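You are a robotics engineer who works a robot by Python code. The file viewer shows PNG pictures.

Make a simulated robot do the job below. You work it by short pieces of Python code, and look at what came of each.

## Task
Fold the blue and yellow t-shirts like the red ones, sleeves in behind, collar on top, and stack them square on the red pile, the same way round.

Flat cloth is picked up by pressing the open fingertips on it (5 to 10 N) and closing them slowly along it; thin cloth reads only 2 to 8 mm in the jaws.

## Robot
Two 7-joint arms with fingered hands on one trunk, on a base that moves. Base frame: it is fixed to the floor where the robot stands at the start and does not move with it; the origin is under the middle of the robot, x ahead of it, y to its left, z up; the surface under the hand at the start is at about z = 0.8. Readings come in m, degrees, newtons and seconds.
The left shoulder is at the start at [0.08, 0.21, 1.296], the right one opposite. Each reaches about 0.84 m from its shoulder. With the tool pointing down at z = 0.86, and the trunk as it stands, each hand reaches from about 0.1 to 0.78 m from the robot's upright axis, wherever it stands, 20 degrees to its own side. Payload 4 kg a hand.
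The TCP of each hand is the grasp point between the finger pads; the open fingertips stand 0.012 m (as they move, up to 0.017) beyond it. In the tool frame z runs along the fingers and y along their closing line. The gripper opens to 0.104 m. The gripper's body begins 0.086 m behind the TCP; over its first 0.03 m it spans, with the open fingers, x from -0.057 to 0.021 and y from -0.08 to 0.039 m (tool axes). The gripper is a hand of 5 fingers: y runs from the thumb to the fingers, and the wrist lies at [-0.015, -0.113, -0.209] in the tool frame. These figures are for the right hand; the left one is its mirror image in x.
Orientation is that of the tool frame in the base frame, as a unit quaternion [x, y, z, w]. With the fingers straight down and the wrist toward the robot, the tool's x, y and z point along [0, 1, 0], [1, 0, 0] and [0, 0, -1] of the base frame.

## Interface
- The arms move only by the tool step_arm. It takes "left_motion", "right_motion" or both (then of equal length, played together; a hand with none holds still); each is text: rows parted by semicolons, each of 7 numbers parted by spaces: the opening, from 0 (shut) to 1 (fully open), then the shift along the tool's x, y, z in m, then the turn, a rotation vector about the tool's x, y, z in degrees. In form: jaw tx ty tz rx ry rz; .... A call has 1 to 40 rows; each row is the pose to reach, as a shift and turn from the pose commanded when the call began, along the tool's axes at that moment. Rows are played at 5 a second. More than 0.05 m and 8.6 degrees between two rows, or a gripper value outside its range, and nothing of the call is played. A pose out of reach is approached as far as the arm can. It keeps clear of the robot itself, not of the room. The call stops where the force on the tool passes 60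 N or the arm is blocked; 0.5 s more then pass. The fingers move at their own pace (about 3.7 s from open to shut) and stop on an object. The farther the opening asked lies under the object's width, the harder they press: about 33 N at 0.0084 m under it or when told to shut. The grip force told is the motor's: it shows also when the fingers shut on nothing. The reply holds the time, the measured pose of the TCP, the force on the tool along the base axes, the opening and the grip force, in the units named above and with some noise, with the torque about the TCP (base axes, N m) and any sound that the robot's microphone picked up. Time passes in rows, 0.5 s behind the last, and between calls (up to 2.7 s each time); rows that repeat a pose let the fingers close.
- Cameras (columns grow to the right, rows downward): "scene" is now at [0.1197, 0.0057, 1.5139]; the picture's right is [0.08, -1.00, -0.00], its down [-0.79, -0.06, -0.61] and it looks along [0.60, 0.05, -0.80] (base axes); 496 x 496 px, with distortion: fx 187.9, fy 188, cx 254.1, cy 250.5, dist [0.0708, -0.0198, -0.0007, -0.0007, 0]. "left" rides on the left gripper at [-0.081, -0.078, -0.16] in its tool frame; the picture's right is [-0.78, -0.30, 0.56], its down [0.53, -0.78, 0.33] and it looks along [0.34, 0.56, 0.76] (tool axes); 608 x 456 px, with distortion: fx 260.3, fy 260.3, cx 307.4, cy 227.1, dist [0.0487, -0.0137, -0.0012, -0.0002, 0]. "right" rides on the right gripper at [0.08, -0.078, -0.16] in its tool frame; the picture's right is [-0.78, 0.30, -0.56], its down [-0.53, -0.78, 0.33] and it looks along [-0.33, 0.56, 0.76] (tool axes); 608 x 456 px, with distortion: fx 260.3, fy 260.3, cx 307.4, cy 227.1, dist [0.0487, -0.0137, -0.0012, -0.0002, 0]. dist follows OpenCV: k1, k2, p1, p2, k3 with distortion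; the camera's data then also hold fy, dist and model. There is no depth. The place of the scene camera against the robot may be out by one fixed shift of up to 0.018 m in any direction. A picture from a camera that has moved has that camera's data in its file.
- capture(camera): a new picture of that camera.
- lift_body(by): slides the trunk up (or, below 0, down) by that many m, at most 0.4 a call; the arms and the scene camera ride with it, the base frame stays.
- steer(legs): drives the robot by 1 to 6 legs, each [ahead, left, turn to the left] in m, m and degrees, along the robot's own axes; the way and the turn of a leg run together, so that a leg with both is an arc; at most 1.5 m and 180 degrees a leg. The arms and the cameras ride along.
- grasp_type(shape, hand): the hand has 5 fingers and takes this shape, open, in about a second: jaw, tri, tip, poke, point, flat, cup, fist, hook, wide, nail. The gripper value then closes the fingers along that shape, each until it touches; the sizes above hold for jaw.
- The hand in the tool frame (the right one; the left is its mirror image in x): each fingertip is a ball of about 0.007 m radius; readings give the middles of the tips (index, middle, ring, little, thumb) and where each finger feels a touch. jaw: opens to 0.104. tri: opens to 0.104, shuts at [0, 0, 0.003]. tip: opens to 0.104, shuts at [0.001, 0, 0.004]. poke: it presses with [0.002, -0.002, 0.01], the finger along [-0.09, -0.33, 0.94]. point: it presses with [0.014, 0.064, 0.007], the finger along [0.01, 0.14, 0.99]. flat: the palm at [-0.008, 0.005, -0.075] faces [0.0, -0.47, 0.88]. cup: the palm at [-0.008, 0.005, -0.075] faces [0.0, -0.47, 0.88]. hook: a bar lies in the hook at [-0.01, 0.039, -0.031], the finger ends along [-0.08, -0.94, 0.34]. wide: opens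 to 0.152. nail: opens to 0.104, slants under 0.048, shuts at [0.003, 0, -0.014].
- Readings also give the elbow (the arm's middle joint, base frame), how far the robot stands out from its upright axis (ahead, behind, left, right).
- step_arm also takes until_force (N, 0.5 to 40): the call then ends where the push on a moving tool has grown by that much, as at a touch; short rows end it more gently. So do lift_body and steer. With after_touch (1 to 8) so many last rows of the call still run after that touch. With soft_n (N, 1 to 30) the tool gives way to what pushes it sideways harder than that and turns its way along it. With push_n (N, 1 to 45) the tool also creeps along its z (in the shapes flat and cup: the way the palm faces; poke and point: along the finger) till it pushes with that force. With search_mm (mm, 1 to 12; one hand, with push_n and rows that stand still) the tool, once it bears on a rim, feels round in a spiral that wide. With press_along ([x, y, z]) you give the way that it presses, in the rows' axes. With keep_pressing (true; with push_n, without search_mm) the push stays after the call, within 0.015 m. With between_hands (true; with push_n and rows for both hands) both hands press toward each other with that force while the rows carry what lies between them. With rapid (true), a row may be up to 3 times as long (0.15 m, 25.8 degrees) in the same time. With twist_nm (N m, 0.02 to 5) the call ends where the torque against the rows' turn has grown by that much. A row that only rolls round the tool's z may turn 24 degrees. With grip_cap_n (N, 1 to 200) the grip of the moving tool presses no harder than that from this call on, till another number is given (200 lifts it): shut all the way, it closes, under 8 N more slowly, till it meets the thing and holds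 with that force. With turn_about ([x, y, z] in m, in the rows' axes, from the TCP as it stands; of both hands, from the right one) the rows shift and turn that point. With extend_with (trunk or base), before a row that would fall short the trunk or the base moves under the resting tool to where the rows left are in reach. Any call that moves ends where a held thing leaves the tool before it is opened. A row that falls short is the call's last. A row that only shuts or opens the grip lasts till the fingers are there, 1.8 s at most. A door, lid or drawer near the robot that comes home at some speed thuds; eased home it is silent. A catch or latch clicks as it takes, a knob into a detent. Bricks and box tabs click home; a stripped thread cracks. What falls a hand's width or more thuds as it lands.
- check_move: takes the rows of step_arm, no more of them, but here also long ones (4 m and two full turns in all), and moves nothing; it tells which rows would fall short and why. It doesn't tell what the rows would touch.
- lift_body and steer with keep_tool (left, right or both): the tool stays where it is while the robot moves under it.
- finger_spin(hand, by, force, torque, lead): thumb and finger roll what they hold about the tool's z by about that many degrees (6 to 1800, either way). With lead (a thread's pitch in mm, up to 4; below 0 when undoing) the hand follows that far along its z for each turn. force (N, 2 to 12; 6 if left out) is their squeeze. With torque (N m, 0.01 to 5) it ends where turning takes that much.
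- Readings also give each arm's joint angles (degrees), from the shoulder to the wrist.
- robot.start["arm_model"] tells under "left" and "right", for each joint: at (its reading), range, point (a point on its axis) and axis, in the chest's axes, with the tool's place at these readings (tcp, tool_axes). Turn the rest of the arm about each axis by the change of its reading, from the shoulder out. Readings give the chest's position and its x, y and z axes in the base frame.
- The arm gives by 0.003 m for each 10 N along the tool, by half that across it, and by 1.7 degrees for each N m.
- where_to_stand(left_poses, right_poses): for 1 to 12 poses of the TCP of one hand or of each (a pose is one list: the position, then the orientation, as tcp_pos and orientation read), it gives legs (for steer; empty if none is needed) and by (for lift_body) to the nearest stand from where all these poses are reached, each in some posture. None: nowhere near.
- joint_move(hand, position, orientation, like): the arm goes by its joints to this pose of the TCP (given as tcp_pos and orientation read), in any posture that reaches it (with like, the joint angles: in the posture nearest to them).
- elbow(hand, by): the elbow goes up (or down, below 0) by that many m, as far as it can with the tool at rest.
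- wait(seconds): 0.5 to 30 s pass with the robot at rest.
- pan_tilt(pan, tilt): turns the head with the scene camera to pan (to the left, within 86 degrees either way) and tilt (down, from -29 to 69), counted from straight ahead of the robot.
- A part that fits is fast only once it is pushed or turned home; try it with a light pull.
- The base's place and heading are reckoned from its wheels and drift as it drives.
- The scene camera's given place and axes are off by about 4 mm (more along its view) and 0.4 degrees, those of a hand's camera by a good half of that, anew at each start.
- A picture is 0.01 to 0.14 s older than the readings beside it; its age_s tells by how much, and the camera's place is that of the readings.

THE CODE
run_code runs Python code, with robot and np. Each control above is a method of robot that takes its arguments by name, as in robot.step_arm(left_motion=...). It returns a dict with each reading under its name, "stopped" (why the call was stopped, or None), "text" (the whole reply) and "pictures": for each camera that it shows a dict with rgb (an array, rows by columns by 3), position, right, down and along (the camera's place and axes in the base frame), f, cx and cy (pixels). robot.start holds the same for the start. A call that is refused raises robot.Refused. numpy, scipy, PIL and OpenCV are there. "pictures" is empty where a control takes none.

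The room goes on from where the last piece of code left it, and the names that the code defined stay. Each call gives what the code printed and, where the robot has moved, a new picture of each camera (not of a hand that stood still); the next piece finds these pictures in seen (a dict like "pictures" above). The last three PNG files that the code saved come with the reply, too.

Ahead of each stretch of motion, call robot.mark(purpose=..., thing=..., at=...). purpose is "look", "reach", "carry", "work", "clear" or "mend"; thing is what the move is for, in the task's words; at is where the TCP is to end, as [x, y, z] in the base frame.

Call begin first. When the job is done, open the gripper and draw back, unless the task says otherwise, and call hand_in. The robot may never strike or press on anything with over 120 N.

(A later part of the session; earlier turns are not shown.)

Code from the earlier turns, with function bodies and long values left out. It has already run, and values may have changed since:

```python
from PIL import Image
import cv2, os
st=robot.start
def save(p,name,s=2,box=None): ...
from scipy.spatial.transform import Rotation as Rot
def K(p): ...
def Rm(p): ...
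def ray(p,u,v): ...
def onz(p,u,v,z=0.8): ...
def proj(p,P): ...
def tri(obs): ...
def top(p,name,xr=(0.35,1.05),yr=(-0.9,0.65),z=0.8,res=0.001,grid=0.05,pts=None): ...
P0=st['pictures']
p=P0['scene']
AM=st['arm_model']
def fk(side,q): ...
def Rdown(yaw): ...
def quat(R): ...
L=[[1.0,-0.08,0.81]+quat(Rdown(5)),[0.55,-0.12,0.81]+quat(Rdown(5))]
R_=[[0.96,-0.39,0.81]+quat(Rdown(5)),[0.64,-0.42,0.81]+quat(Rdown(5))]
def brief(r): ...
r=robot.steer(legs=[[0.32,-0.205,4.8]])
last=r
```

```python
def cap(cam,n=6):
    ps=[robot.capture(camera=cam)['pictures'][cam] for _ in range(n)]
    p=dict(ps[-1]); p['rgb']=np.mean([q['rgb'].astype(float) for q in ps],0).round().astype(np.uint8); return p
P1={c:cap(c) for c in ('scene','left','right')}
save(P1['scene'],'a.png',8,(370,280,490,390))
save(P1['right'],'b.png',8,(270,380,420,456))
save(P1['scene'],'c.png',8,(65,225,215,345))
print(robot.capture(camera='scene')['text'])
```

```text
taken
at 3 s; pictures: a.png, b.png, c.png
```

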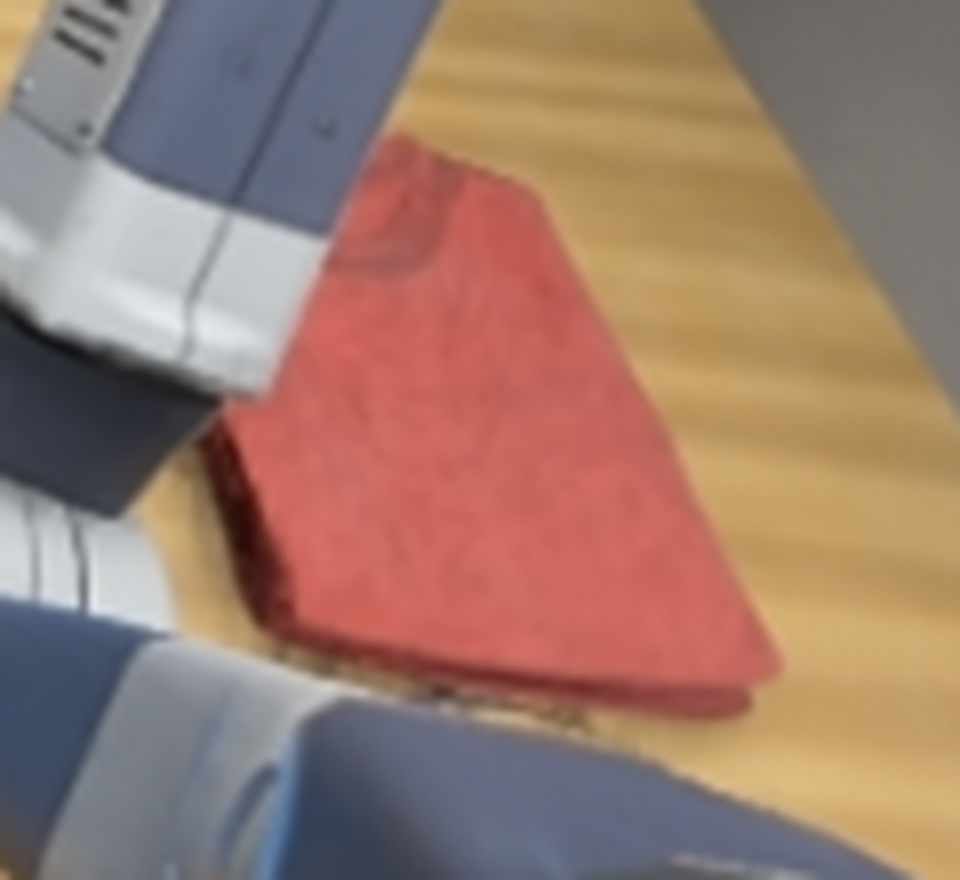

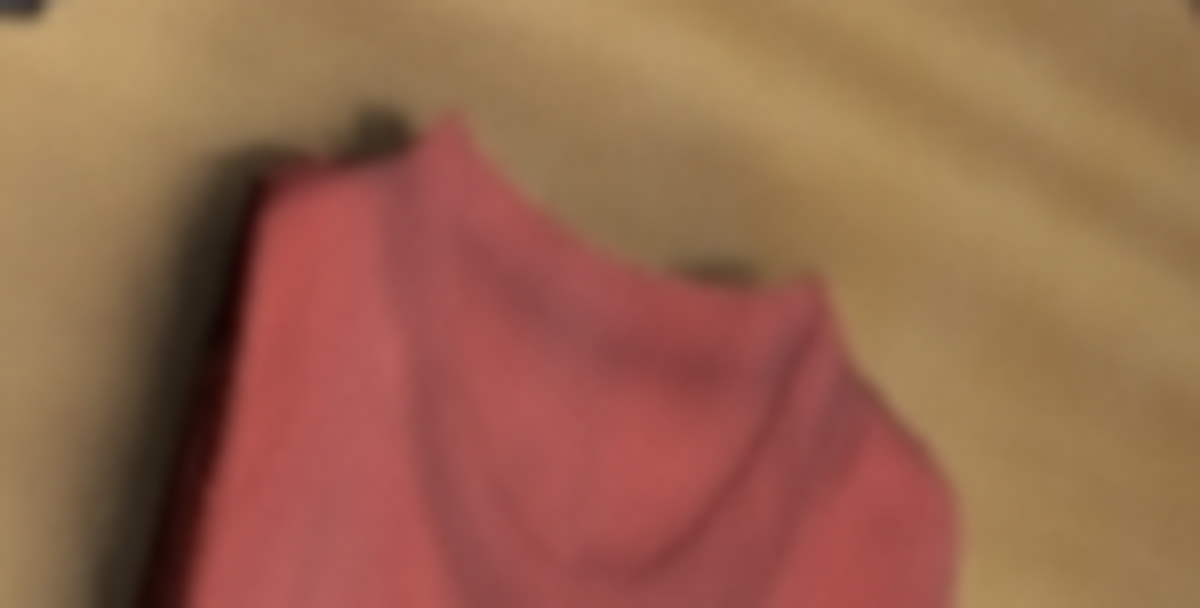

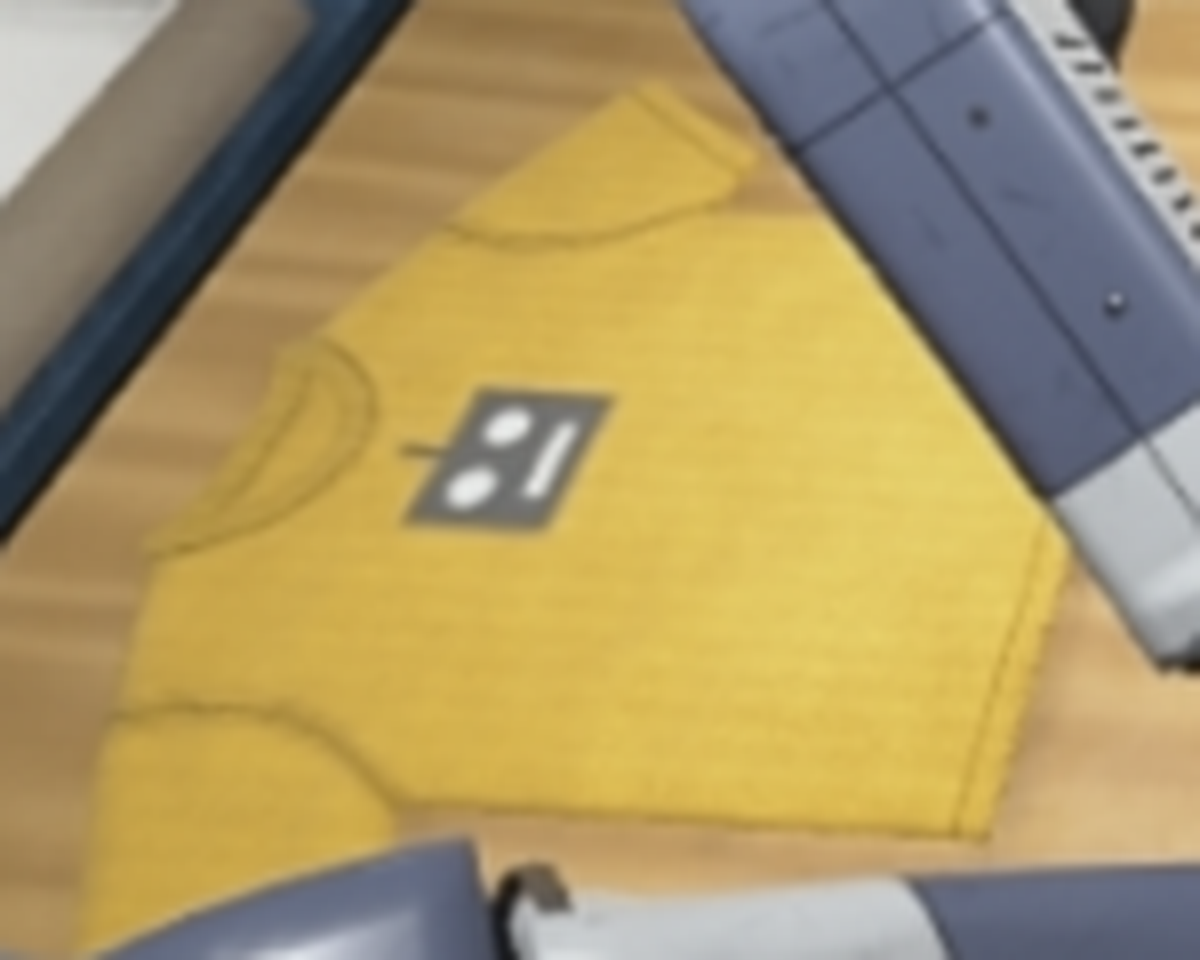

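```python
TH=5.2
RT=Rot.from_euler('z',TH,degrees=True).as_matrix()
def T2B(p): return RT@np.array(p,float)
def B2T(p): return RT.T@np.array(p,float)
def tp(p):
    q=dict(p)
    for k in ('position','right','down','along'): q[k]=B2T(p[k])
    return q
S,Lc,Rc=tp(P1['scene']),tp(P1['left']),tp(P1['right'])
print('collar R',tri([(S,370+402/8-.5,280+133/8-.5),(Rc,270+817/8-.5,380+272/8-.5)]))
print('shoulder R',tri([(S,370+535/8-.5,280+187/8-.5),(Rc,270+955/8-.5,380+490/8-.5)]))
print('near corner',tri([(S,370+780/8-.5,280+672/8-.5),(tp(P0['scene']),100+1418/4-.5,150+447/4-.5)]))
top(S,'a.png',xr=(0.5,1.0),yr=(-1.0,-0.55),z=0.83,res=0.0005)
top(Rc,'b.png',xr=(0.5,1.0),yr=(-1.0,-0.55),z=0.83,res=0.0005)
top(S,'c.png',xr=(0.4,1.15),yr=(-1.0,0.6),z=0.80)
```

```text
collar R (array([ 0.79137753, -0.80657381,  0.83415153]), [array([ 0.8, -0.4]), array([-1.7, -0.1])])
shoulder R (array([ 0.76720035, -0.84710556,  0.83853993]), [array([ 0.5, -0.3]), array([-1.2, -0. ])])
near corner (array([ 0.58259621, -0.86027502,  0.81731167]), [array([0.3, 0.1]), array([-0.2, -0. ])])
at 3 s; pictures: a.png, b.png, c.png
```

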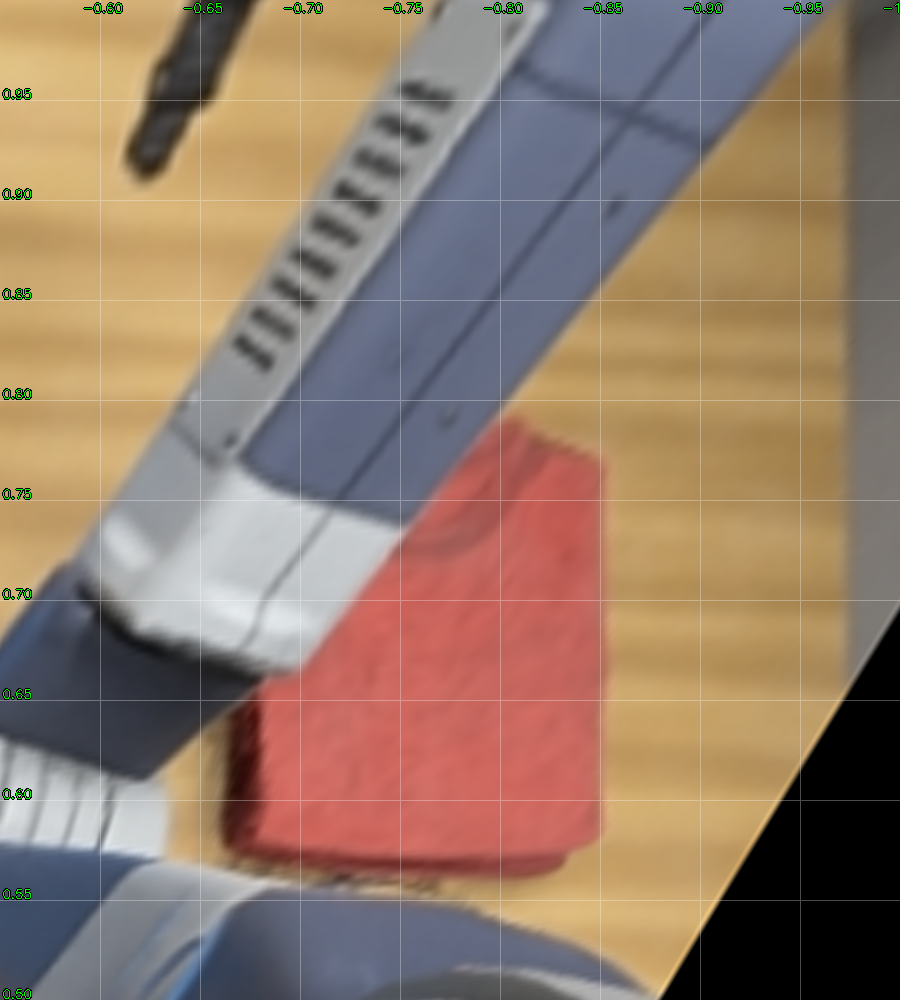

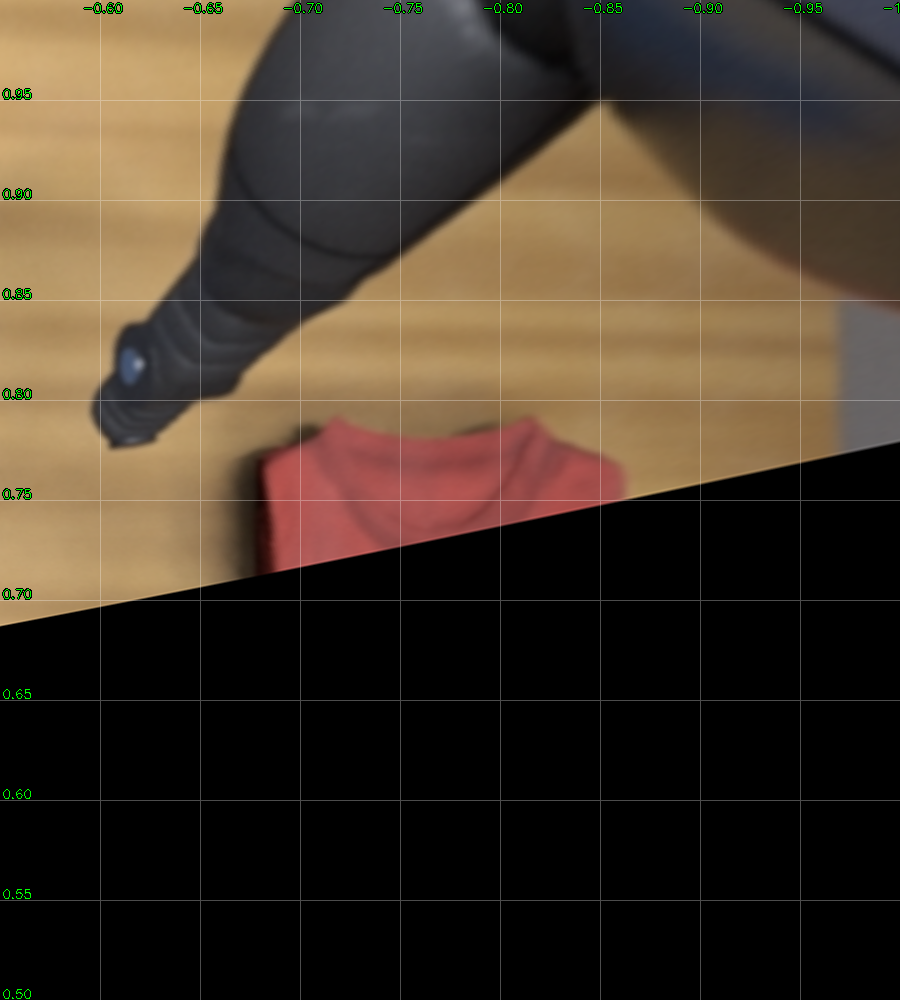

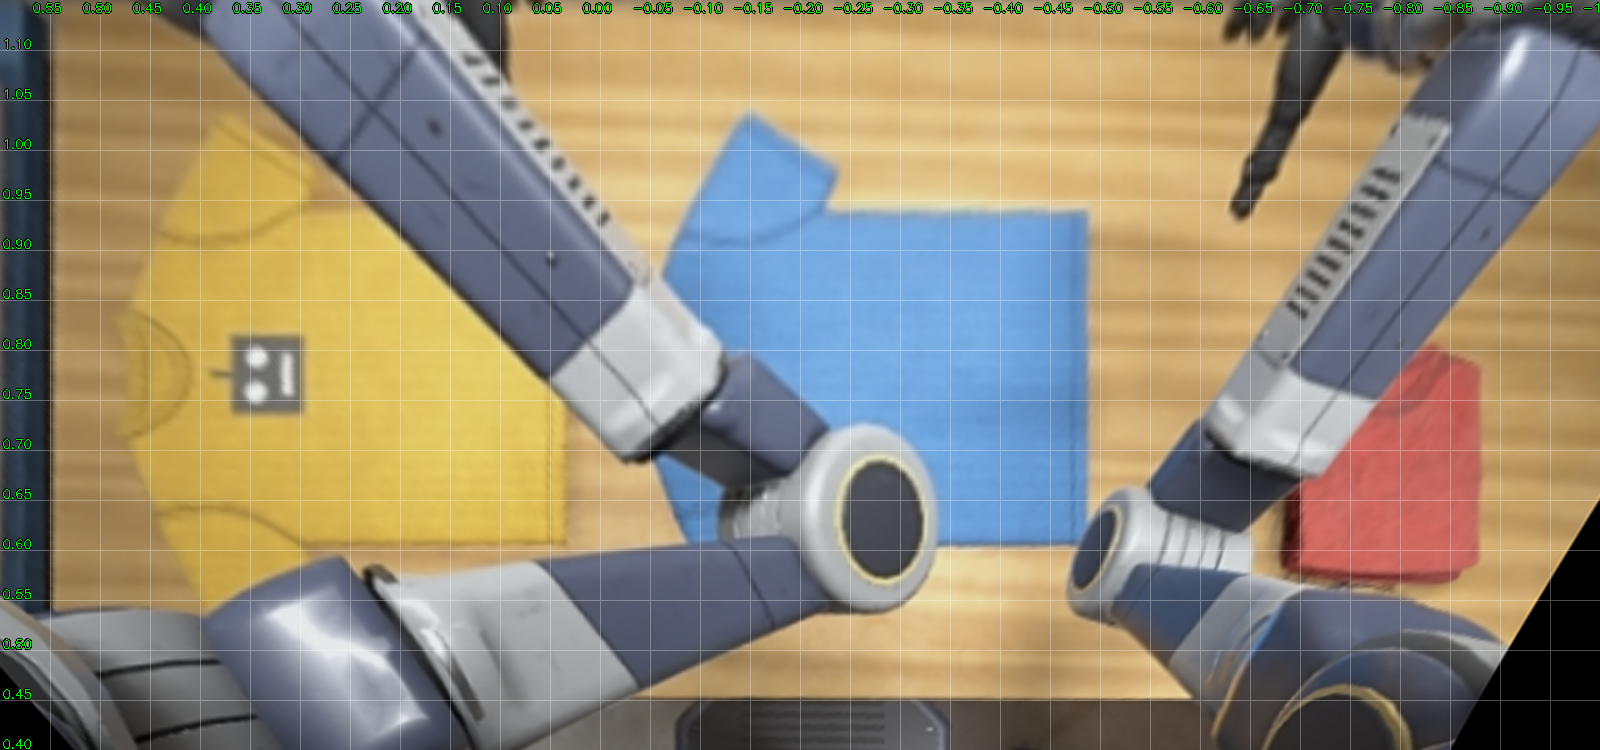

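```python
from scipy.interpolate import PchipInterpolator, CubicSpline
from scipy.spatial.transform import Slerp
R0=np.array([[0,1,0],[1,0,0],[0,0,-1.]])
def ORI(yaw=0,pitch=0,roll=0):
    return Rot.from_euler('ZYX',[yaw,-pitch,roll],degrees=True).as_matrix()@R0
def cur(side):
    p=B2T(last[side+'_tcp_pos']); R=RT.T@Rot.from_quat(last[side+'_orientation']).as_matrix()
    e=Rot.from_matrix(R@R0.T).as_euler('ZYX',degrees=True)
    return np.array([p[0],p[1],p[2],e[0],-e[1],e[2],JAW[side]])
JAW={'left':1.0,'right':1.0}
def rows(side,W,ref=None):
    c=cur(side) if ref is None else ref
    R=ORI(*c[3:6]); out=[]
    for w in W:
        d=R.T@(np.array(w[:3])-c[:3]); rv=Rot.from_matrix(R.T@ORI(*w[3:6])).as_rotvec(degrees=True)
        out.append('%.3f %.4f %.4f %.4f %.2f %.2f %.2f'%(np.clip(w[6],0,1),*d,*rv))
    return '; '.join(out)
def path(side,keys,n,ts=None,ease=True,start=None):
    Kp=np.array([cur(side) if start is None else start]+[list(k) for k in keys],float)
    if ts is None:
        d=np.linalg.norm(np.diff(Kp[:,:3],axis=0),axis=1)+0.003*np.linalg.norm(np.diff(Kp[:,3:6],axis=0),axis=1)+1e-4
        ts=np.r_[0,np.cumsum(d)]/d.sum()
    else: ts=np.r_[0,ts]
    s=np.arange(1,n+1)/n
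    if ease: s=0.5*s+0.5*(0.5-0.5*np.cos(np.pi*s))
    return PchipInterpolator(ts,Kp)(s)
def steps(side,W):
    A=np.vstack([cur(side),W]); 
    return np.linalg.norm(np.diff(A[:,:3],axis=0),axis=1).max(), max(np.degrees(Rot.from_matrix(ORI(*a[3:6]).T@ORI(*b[3:6])).magnitude()) for a,b in zip(A[:-1],A[1:]))
def show(r=None,tips=False):
    r=r or last
    print('t',r['t'],'stopped',r['stopped'])
    for s in ('left','right'):
        print(s,np.round(cur(s)[:3],4),np.round(cur(s)[3:6],1),'F',np.round(B2T(r[s+'_force']),1),'open',r[s+'_opening'],'grip',r[s+'_finger_force'],'elbow',np.round(B2T(r[s+'_elbow']),3),'q',r[s+'_joint angles'])
        if tips: print('   tips',r[s+'_fingertips'])
    for l in r['text'].split('\n'):
        k=l.split(':')[0]
        if k not in st and l.strip(): print('  >>',l)
def go(L=None,R=None,check=False,**kw):
    global last
    a={}
    if L is not None: a['left_motion']=rows('left',L)
    if R is not None: a['right_motion']=rows('right',R)
    if check:
        for s,W in (('left',L),('right',R)):
            if W is not None: print(s,'max step',np.round(steps(s,W),3))
        print(robot.check_move(**a)['text']); return
    r=robot.step_arm(**a,**kw); last=r
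    if L is not None: JAW['left']=float(L[-1][6])
    if R is not None: JAW['right']=float(R[-1][6])
    return r
def mark(purpose,thing,at): robot.mark(purpose=purpose,thing=thing,at=[round(float(x),3) for x in T2B(at[:3])])
show()
top(Lc,'a.png',xr=(0.55,1.1),yr=(-0.55,0.1),z=0.803,res=0.0007)
top(Rc,'b.png',xr=(0.55,1.1),yr=(-0.55,0.1),z=0.803,res=0.0007)
L=path('left',[[0.97,-0.16,0.93,0,0,0,0.5],[0.995,-0.17,0.86,0,0,0,0.45]],12)
R=path('right',[[0.91,-0.455,0.92,0,0,0,0.5],[0.92,-0.445,0.86,0,0,0,0.45]],12)
go(L,R,check=True)
```

```text
t 3.0 stopped None
left [ 0.7918 -0.0538  1.1037] [ 0.1 -0.2  0.1] F [ 0.9 -1.3  0. ] open 0.1036 grip 0.1 elbow [ 0.527 -0.231  1.136] q [-55.0, 59.6, 63.2, 116.7, -43.5, -97.4, -37.8]
right [ 0.8345 -0.5099  1.0405] [ 0.2 -0.2  0.2] F [-0.1  1.   1.2] open 0.1036 grip 0.0 elbow [ 0.53  -0.457  1.027] q [11.4, 30.6, 6.0, 104.1, 7.7, -98.9, -14.0]
left max step [0.037 0.043]
right max step [0.023 0.056]
every row is in reach
left fingertips at the last pose, as now bent (base frame): [[1.064, -0.079, 0.858], [1.063, -0.062, 0.857], [1.063, -0.045, 0.861], [1.058, -0.03, 0.88], [0.947, -0.084, 0.859]]
right fingertips at the last pose, as now bent (base frame): [[1.013, -0.348, 0.858], [1.015, -0.365, 0.857], [1.017, -0.382, 0.861], [1.016, -0.397, 0.88], [0.897, -0.365, 0.859]]
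at 3 s; pictures: scene, a.png, b.png
```

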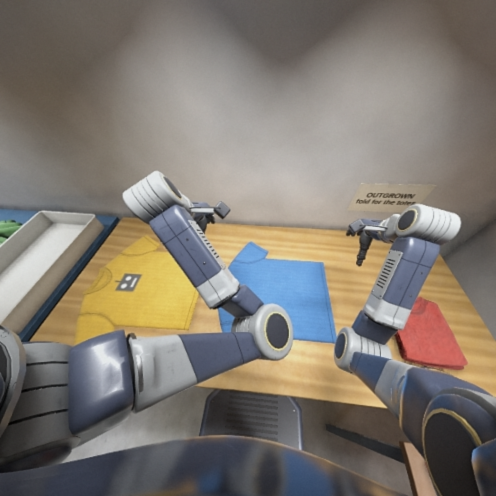

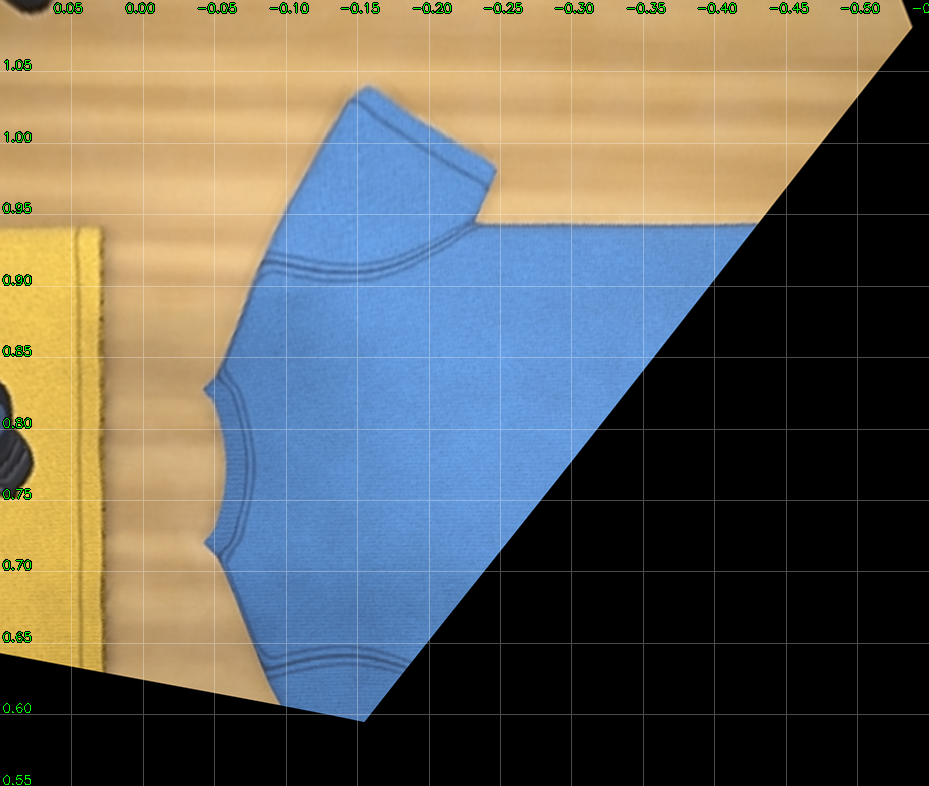

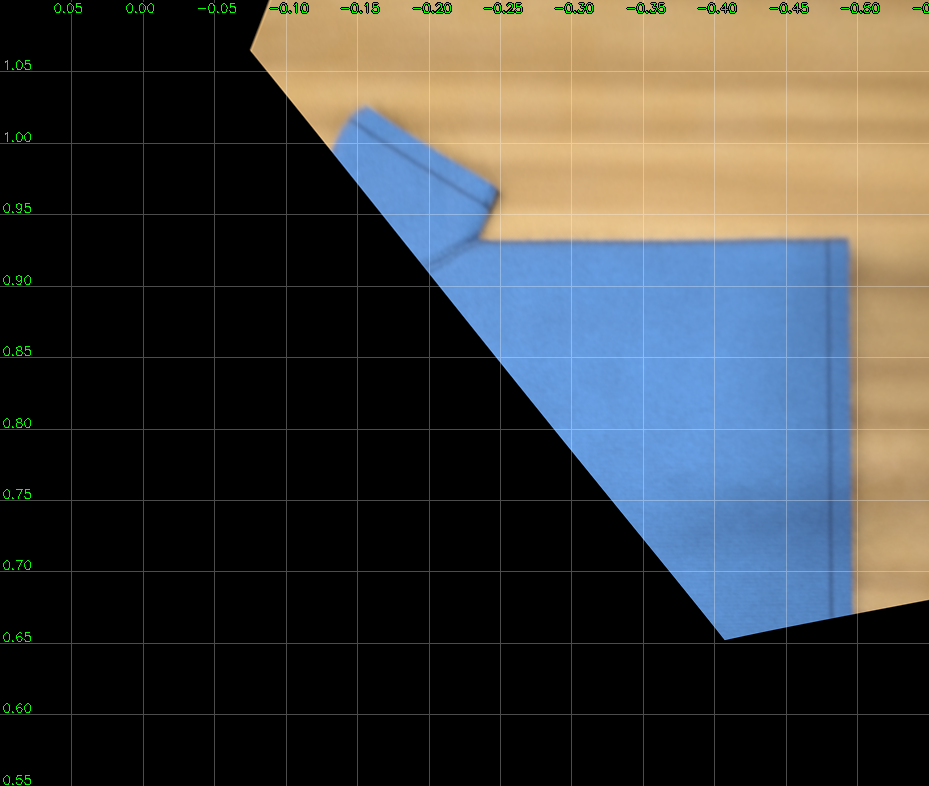

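```python
mark('reach','blue t-shirt',[0.99,-0.178,0.835])
L=path('left',[[0.96,-0.16,0.94,0,0,0,0.6],[0.99,-0.178,0.838,0,0,0,0.42]],13)
R=path('right',[[0.91,-0.46,0.92,0,0,0,0.55],[0.922,-0.452,0.838,0,0,0,0.36]],13)
go(L,R); show(tips=True)
```

```text
t 6.8 stopped None
left [ 0.9898 -0.1778  0.8393] [-0.  -0.1  0.1] F [ 0.3  0.9 -0.5] open 0.044 grip 0.0 elbow [ 0.579 -0.165  1.112] q [-35.7, 54.2, 62.9, 36.6, -50.7, -38.6, 3.9]
   tips [[-0.0057, 0.0293, 0.0035], [0.0113, 0.0295, 0.0038], [0.026, 0.0295, -0.0005], [0.0435, 0.0313, -0.0121], [-0.0001, -0.0295, 0.003]]
right [ 0.9211 -0.4511  0.8389] [ 0.1 -0.2  0.2] F [-0.2  0.1 -1.7] open 0.0381 grip 0.0 elbow [ 0.508 -0.438  1.016] q [3.3, 25.6, 2.4, 67.2, 3.2, -55.9, -6.7]
   tips [[0.0059, 0.0253, 0.0037], [-0.0106, 0.0259, 0.0035], [-0.0264, 0.0251, 0.0], [-0.0432, 0.0285, -0.0114], [0.0, -0.0252, 0.002]]
  >> left joints allow a turn about the tool's z of: [50.0, -40.0]
  >> right joints allow a turn about the tool's z of: [100.0, -80.0]
at 7 s; pictures: scene, right, left
```

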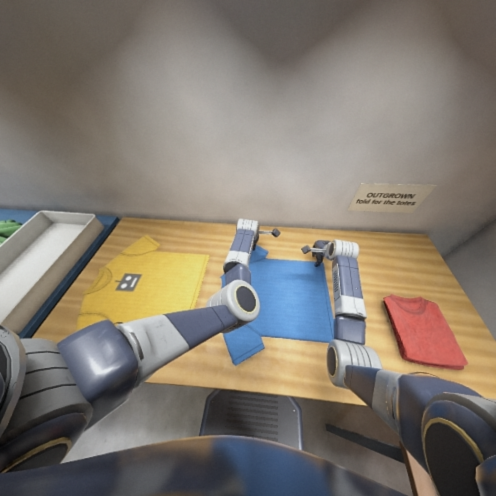

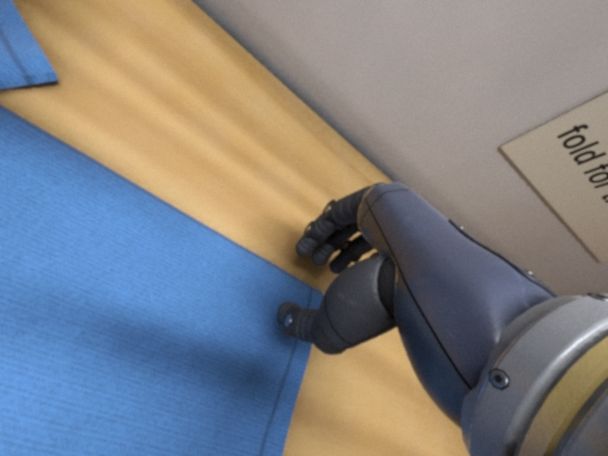

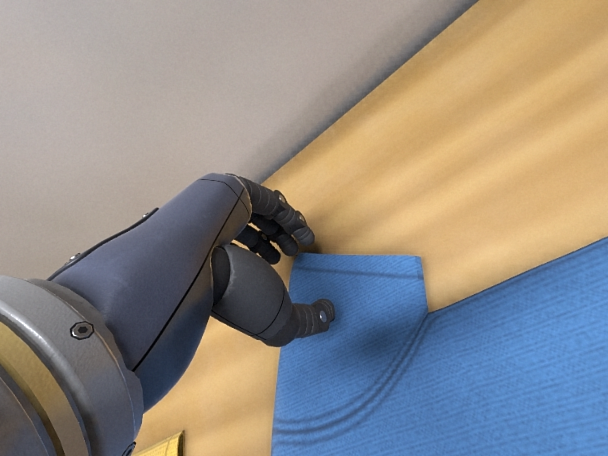

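```python
def snap(n=4,cams=('scene','left','right')): return {c:tp(cap(c,n)) for c in cams}
P2=snap()
def tipsT(side):
    c=cur(side); return c[:3]+np.array(last[side+'_fingertips'])@ORI(*c[3:6]).T
def multi(names,out,horizontal=True):
    ims=[Image.open(n) for n in names]
    if horizontal:
        W=sum(i.width for i in ims); H=max(i.height for i in ims); M=Image.new('RGB',(W,H)); x=0
        for i in ims: M.paste(i,(x,0)); x+=i.width
    else:
        W=max(i.width for i in ims); H=sum(i.height for i in ims); M=Image.new('RGB',(W,H)); y=0
        for i in ims: M.paste(i,(0,y)); y+=i.height
    M.save(out)
top(P2['left'],'t1.png',xr=(0.85,1.08),yr=(-0.35,-0.05),z=0.803,res=0.0004,pts=tipsT('left'))
top(P2['right'],'t2.png',xr=(0.82,1.05),yr=(-0.55,-0.2),z=0.803,res=0.0004,pts=tipsT('right'))
multi(['t1.png','t2.png'],'a.png')
top(P2['scene'],'b.png',xr=(0.5,0.9),yr=(-0.95,-0.6),z=0.83,res=0.0005)
for s in ('left','right'): print(s,proj(P2[s],tipsT(s)).round(1))
print('armpit',tri([(P2['left'],429,313),(Lc,465,180)]),tri([(P2['right'],0,92),(Rc,53,139)]))
print('cuff corner',tri([(P2['left'],420,256),(Lc,461,161)]),tri([(P2['right'],58,83),(Rc,85,132)]),tri([(P2['left'],420,256),(P2['right'],58,83)]))
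print('hem',tri([(P2['right'],323,294),(Rc,234,244)]))
```

```text
left [[308.8 241.4]
 [292.9 252. ]
 [276.3 259.5]
 [250.9 264.9]
 [327.8 315.6]]
right [[304.  244.8]
 [320.2 254.5]
 [337.1 263.9]
 [362.3 267.3]
 [289.7 308.7]]
armpit (array([ 0.94111976, -0.232311  ,  0.80787249]), [array([-1.3, -0.5]), array([0.5, 0. ])]) (array([ 0.95127231, -0.22104105,  0.77264615]), [array([-5.4,  2.5]), array([ 2.6, -1.4])])
cuff corner (array([ 0.97590381, -0.24703666,  0.80806918]), [array([-0.6, -0.3]), array([0.3, 0. ])]) (array([ 0.97112896, -0.24656725,  0.79526637]), [array([-2.2,  0.2]), array([ 1.1, -0.2])]) (array([ 0.97863176, -0.24484731,  0.79003613]), [array([0.4, 4. ]), array([ 5.1, -1.1])])
hem (array([ 0.93136265, -0.49138905,  0.80898671]), [array([ 0.4, -0.8]), array([-0.2,  0.4])])
at 7 s; pictures: t2.png, a.png, b.png
```

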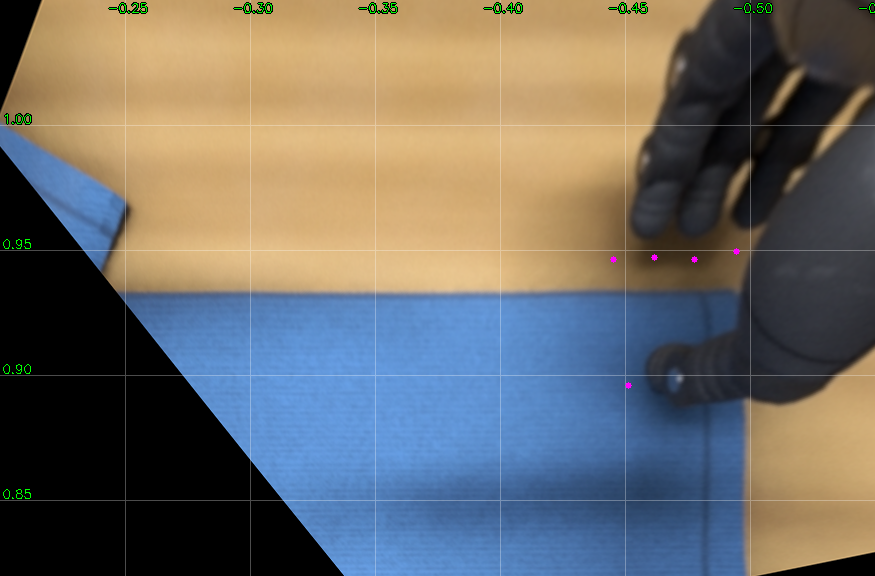

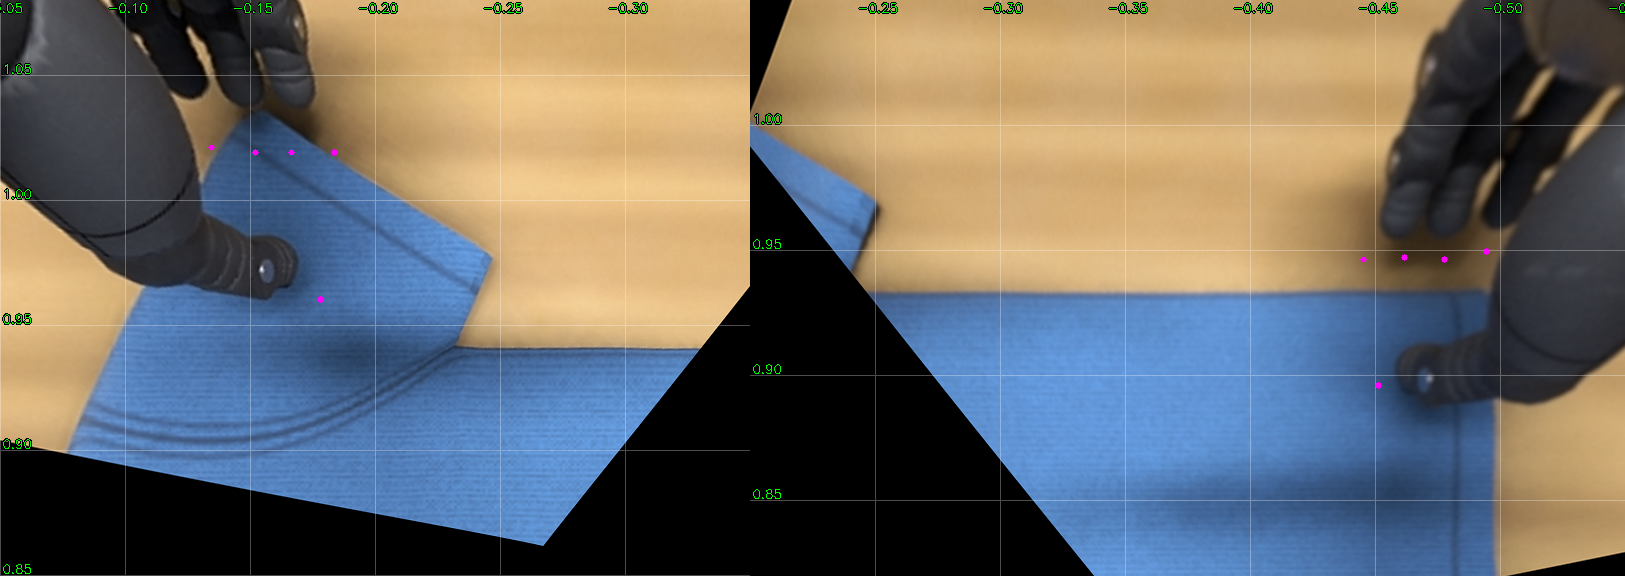

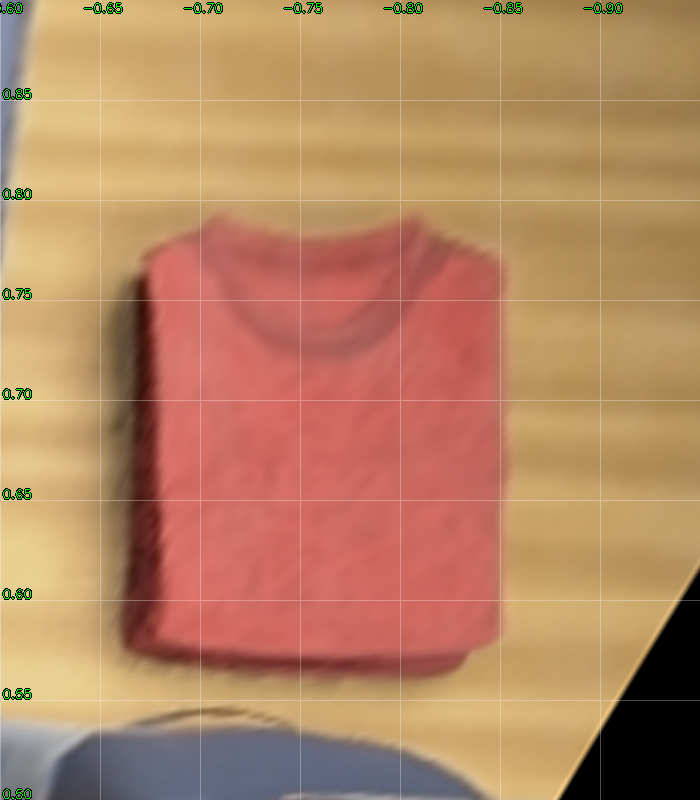

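```python
L=path('left',[[0.996,-0.178,0.820,0,0,0,0.42]],3)
R=path('right',[[0.921,-0.452,0.820,0,0,0,0.36]],3)
go(L,R); show()
L=[cur('left')]*6; R=[cur('right')]*6
go(L,R,push_n=7); show(tips=True)
```

```text
t 7.8 stopped None
left [ 0.9963 -0.1772  0.8201] [-0.   0.2 -0.3] F [-0.  -0.1  0.7] open 0.044 grip 0.1 elbow [ 0.59  -0.152  1.113] q [-31.8, 54.3, 61.2, 29.5, -53.2, -34.4, 7.7]
right [ 0.9217 -0.4528  0.8197] [ 0.1  0.3 -0.2] F [-1.2  0.8 -1.6] open 0.0381 grip 0.0 elbow [ 0.504 -0.438  1.015] q [3.4, 24.9, 2.3, 64.2, 3.1, -51.8, -7.1]
  >> left joints allow a turn about the tool's z of: [40.0, -30.0]
  >> right joints allow a turn about the tool's z of: [100.0, -80.0]
t 9.5 stopped None
left [ 0.9963 -0.1769  0.8129] [-0.   0.2 -0.3] F [0.1 0.2 4.4] open 0.0444 grip 0.1 elbow [ 0.594 -0.146  1.113] q [-30.1, 54.4, 60.2, 26.2, -54.8, -32.9, 10.1]
   tips [[-0.0057, 0.0293, 0.0035], [0.0113, 0.0295, 0.0038], [0.026, 0.0295, -0.0005], [0.0435, 0.0313, -0.0121], [-0.0001, -0.0295, 0.003]]
right [ 0.9223 -0.4524  0.8121] [-0.   0.3 -0.2] F [-3.2  0.4  7.7] open 0.0389 grip 0.1 elbow [ 0.507 -0.438  1.016] q [3.4, 25.4, 2.3, 61.9, 3.1, -50.1, -7.1]
   tips [[0.0059, 0.0253, 0.0037], [-0.0106, 0.0259, 0.0035], [-0.0264, 0.0251, 0.0], [-0.0432, 0.0285, -0.0114], [-0.0005, -0.0267, 0.0028]]
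  >> left_mean force: [0.86, 0.22, 2.47]
  >> right_mean force: [-1.98, -0.18, 3.94]
  >> left joints allow a turn about the tool's z of: [0.0, -20.0]
  >> right joints allow a turn about the tool's z of: [90.0, -70.0]
at 9 s; pictures: scene, right, left
```

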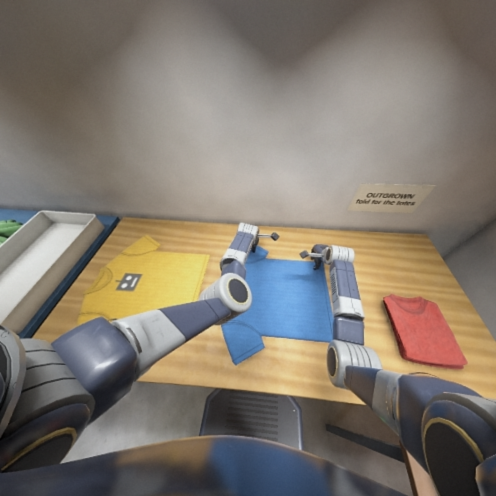

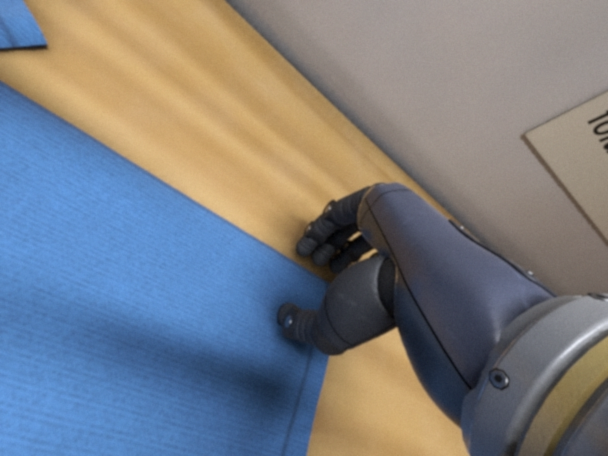

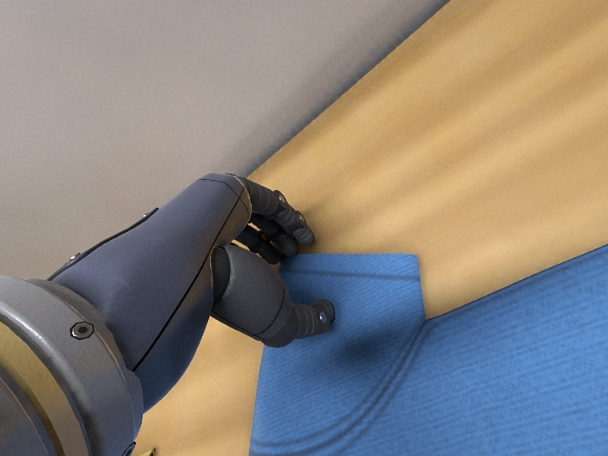

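```python
def pinch_rows(side,shift,n=10,hold=3,dz=0.0):
    c=cur(side); W=[]
    for i in range(1,n+1):
        f=i/n; w=c.copy(); w[:2]+=np.array(shift)*f; w[2]+=dz*f; w[6]=c[6]*(1-f); W.append(w)
    return W+[W[-1]]*hold
mark('work','blue t-shirt',[0.975,-0.178,0.812])
go(pinch_rows('left',(-0.02,0)),pinch_rows('right',(-0.016,0)),push_n=7); show(tips=True)
P=snap(3,('left','right'))
save(P['left'],'t1.png',3,(200,170,460,400)); save(P['right'],'t2.png',3,(150,170,410,400)); multi(['t1.png','t2.png'],'a.png')
os.remove('t1.png'); os.remove('t2.png')
```

```text
t 12.6 stopped None
left [ 0.9781 -0.1774  0.809 ] [-0.   0.8 -0.2] F [3.  0.4 9.4] open 0.0019 grip 33.1 elbow [ 0.571 -0.157  1.099] q [-35.4, 50.8, 62.0, 34.4, -49.9, -33.9, 6.1]
   tips [[-0.0063, 0.0013, 0.0011], [0.011, 0.0035, 0.001], [0.0271, 0.0025, -0.0002], [0.0422, 0.0055, -0.0113], [0.0003, 0.0132, -0.0067]]
right [ 0.9079 -0.4528  0.8113] [-0.1  1.  -0.1] F [ 3.3 -1.1  8. ] open 0.0015 grip 32.6 elbow [ 0.49  -0.437  1.01 ] q [3.5, 21.9, 2.4, 66.0, 3.4, -50.0, -7.3]
   tips [[0.0084, 0.0116, 0.0045], [-0.0114, 0.0101, 0.0034], [-0.0273, 0.0024, 0.0002], [-0.0432, 0.0053, -0.0122], [0.0, 0.0037, -0.0019]]
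  >> left_mean force: [3.98, 0.99, 7.45]
  >> right_mean force: [2.46, 0.05, 8.08]
  >> right_touch: [[0.0105, 0.0127, 0.012], [-0.0068, 0.0072, 0.0123], -, -, -]
  >> left joints allow a turn about the tool's z of: [50.0, -30.0]
  >> right joints allow a turn about the tool's z of: [100.0, -80.0]
at 13 s; pictures: scene, right, left, a.png
```

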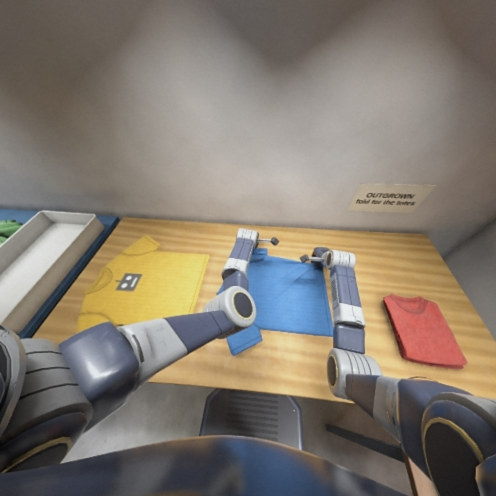

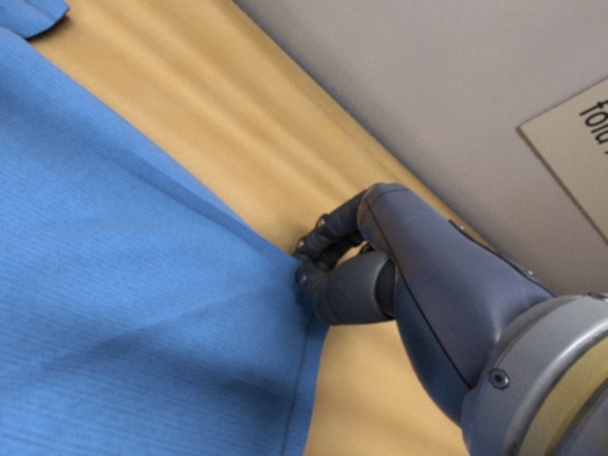

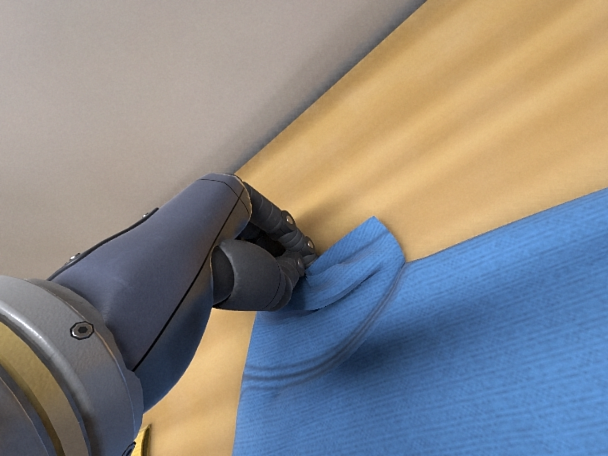

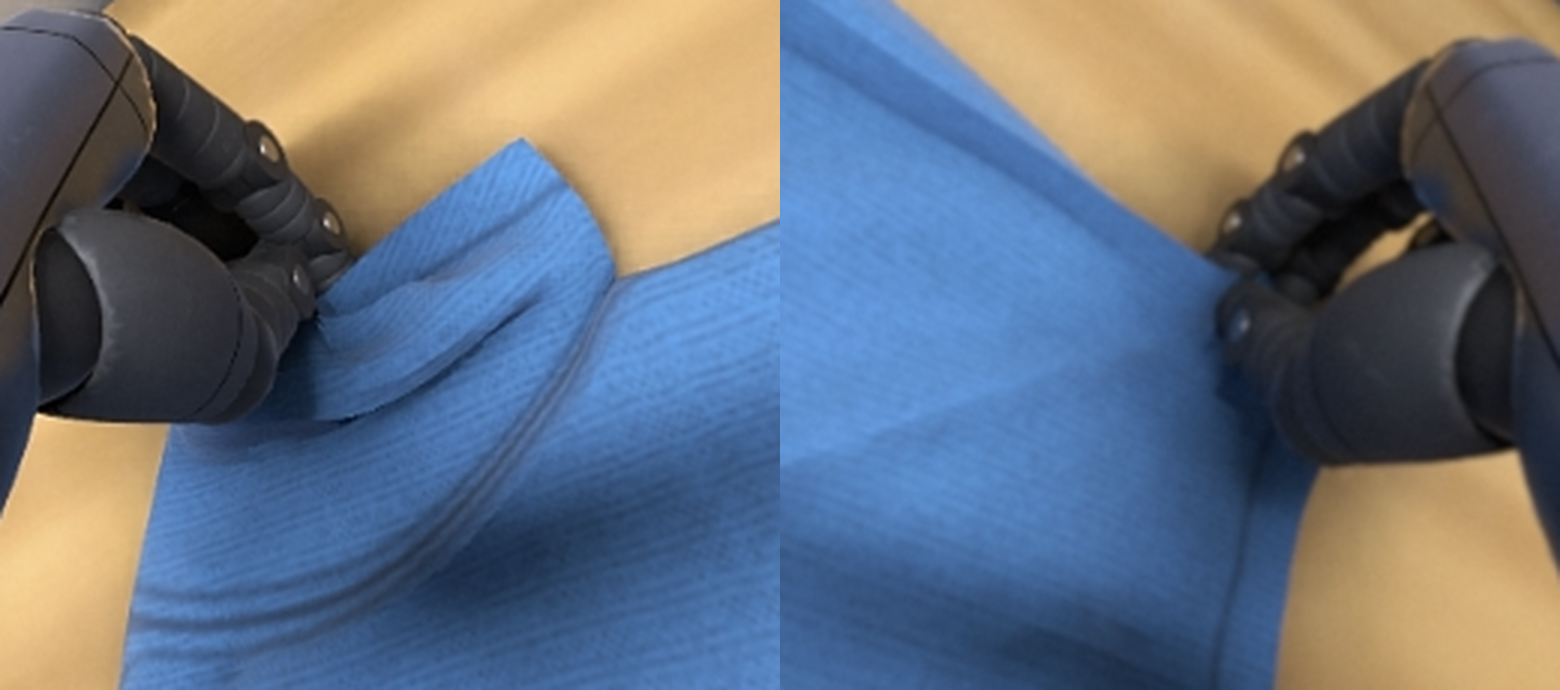

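```python
def topim(p,**kw):
    top(p,'/tmp/_t.png',**kw); return Image.open('/tmp/_t.png').copy()
def cropim(p,box,s):
    im=Image.fromarray(p['rgb']).crop(box); return im.resize((int(im.width*s),int(im.height*s)),Image.LANCZOS)
def row(ims,out):
    W=sum(i.width for i in ims); H=max(i.height for i in ims); M=Image.new('RGB',(W,H)); x=0
    for i in ims: M.paste(i,(x,0)); x+=i.width
    M.save(out)
P3=snap()
kw=dict(xr=(0.47,1.1),yr=(-0.56,0.05),z=0.803,res=0.0008)
row([topim(P2['scene'],**kw),topim(P3['scene'],**kw)],'a.png')
row([topim(P3['left'],xr=(0.8,1.08),yr=(-0.4,-0.05),z=0.803,res=0.0005,pts=tipsT('left')),topim(P3['right'],xr=(0.8,1.08),yr=(-0.55,-0.2),z=0.803,res=0.0005,pts=tipsT('right'))],'b.png')
```

```text
at 13 s; pictures: a.png, _t.png, b.png
```

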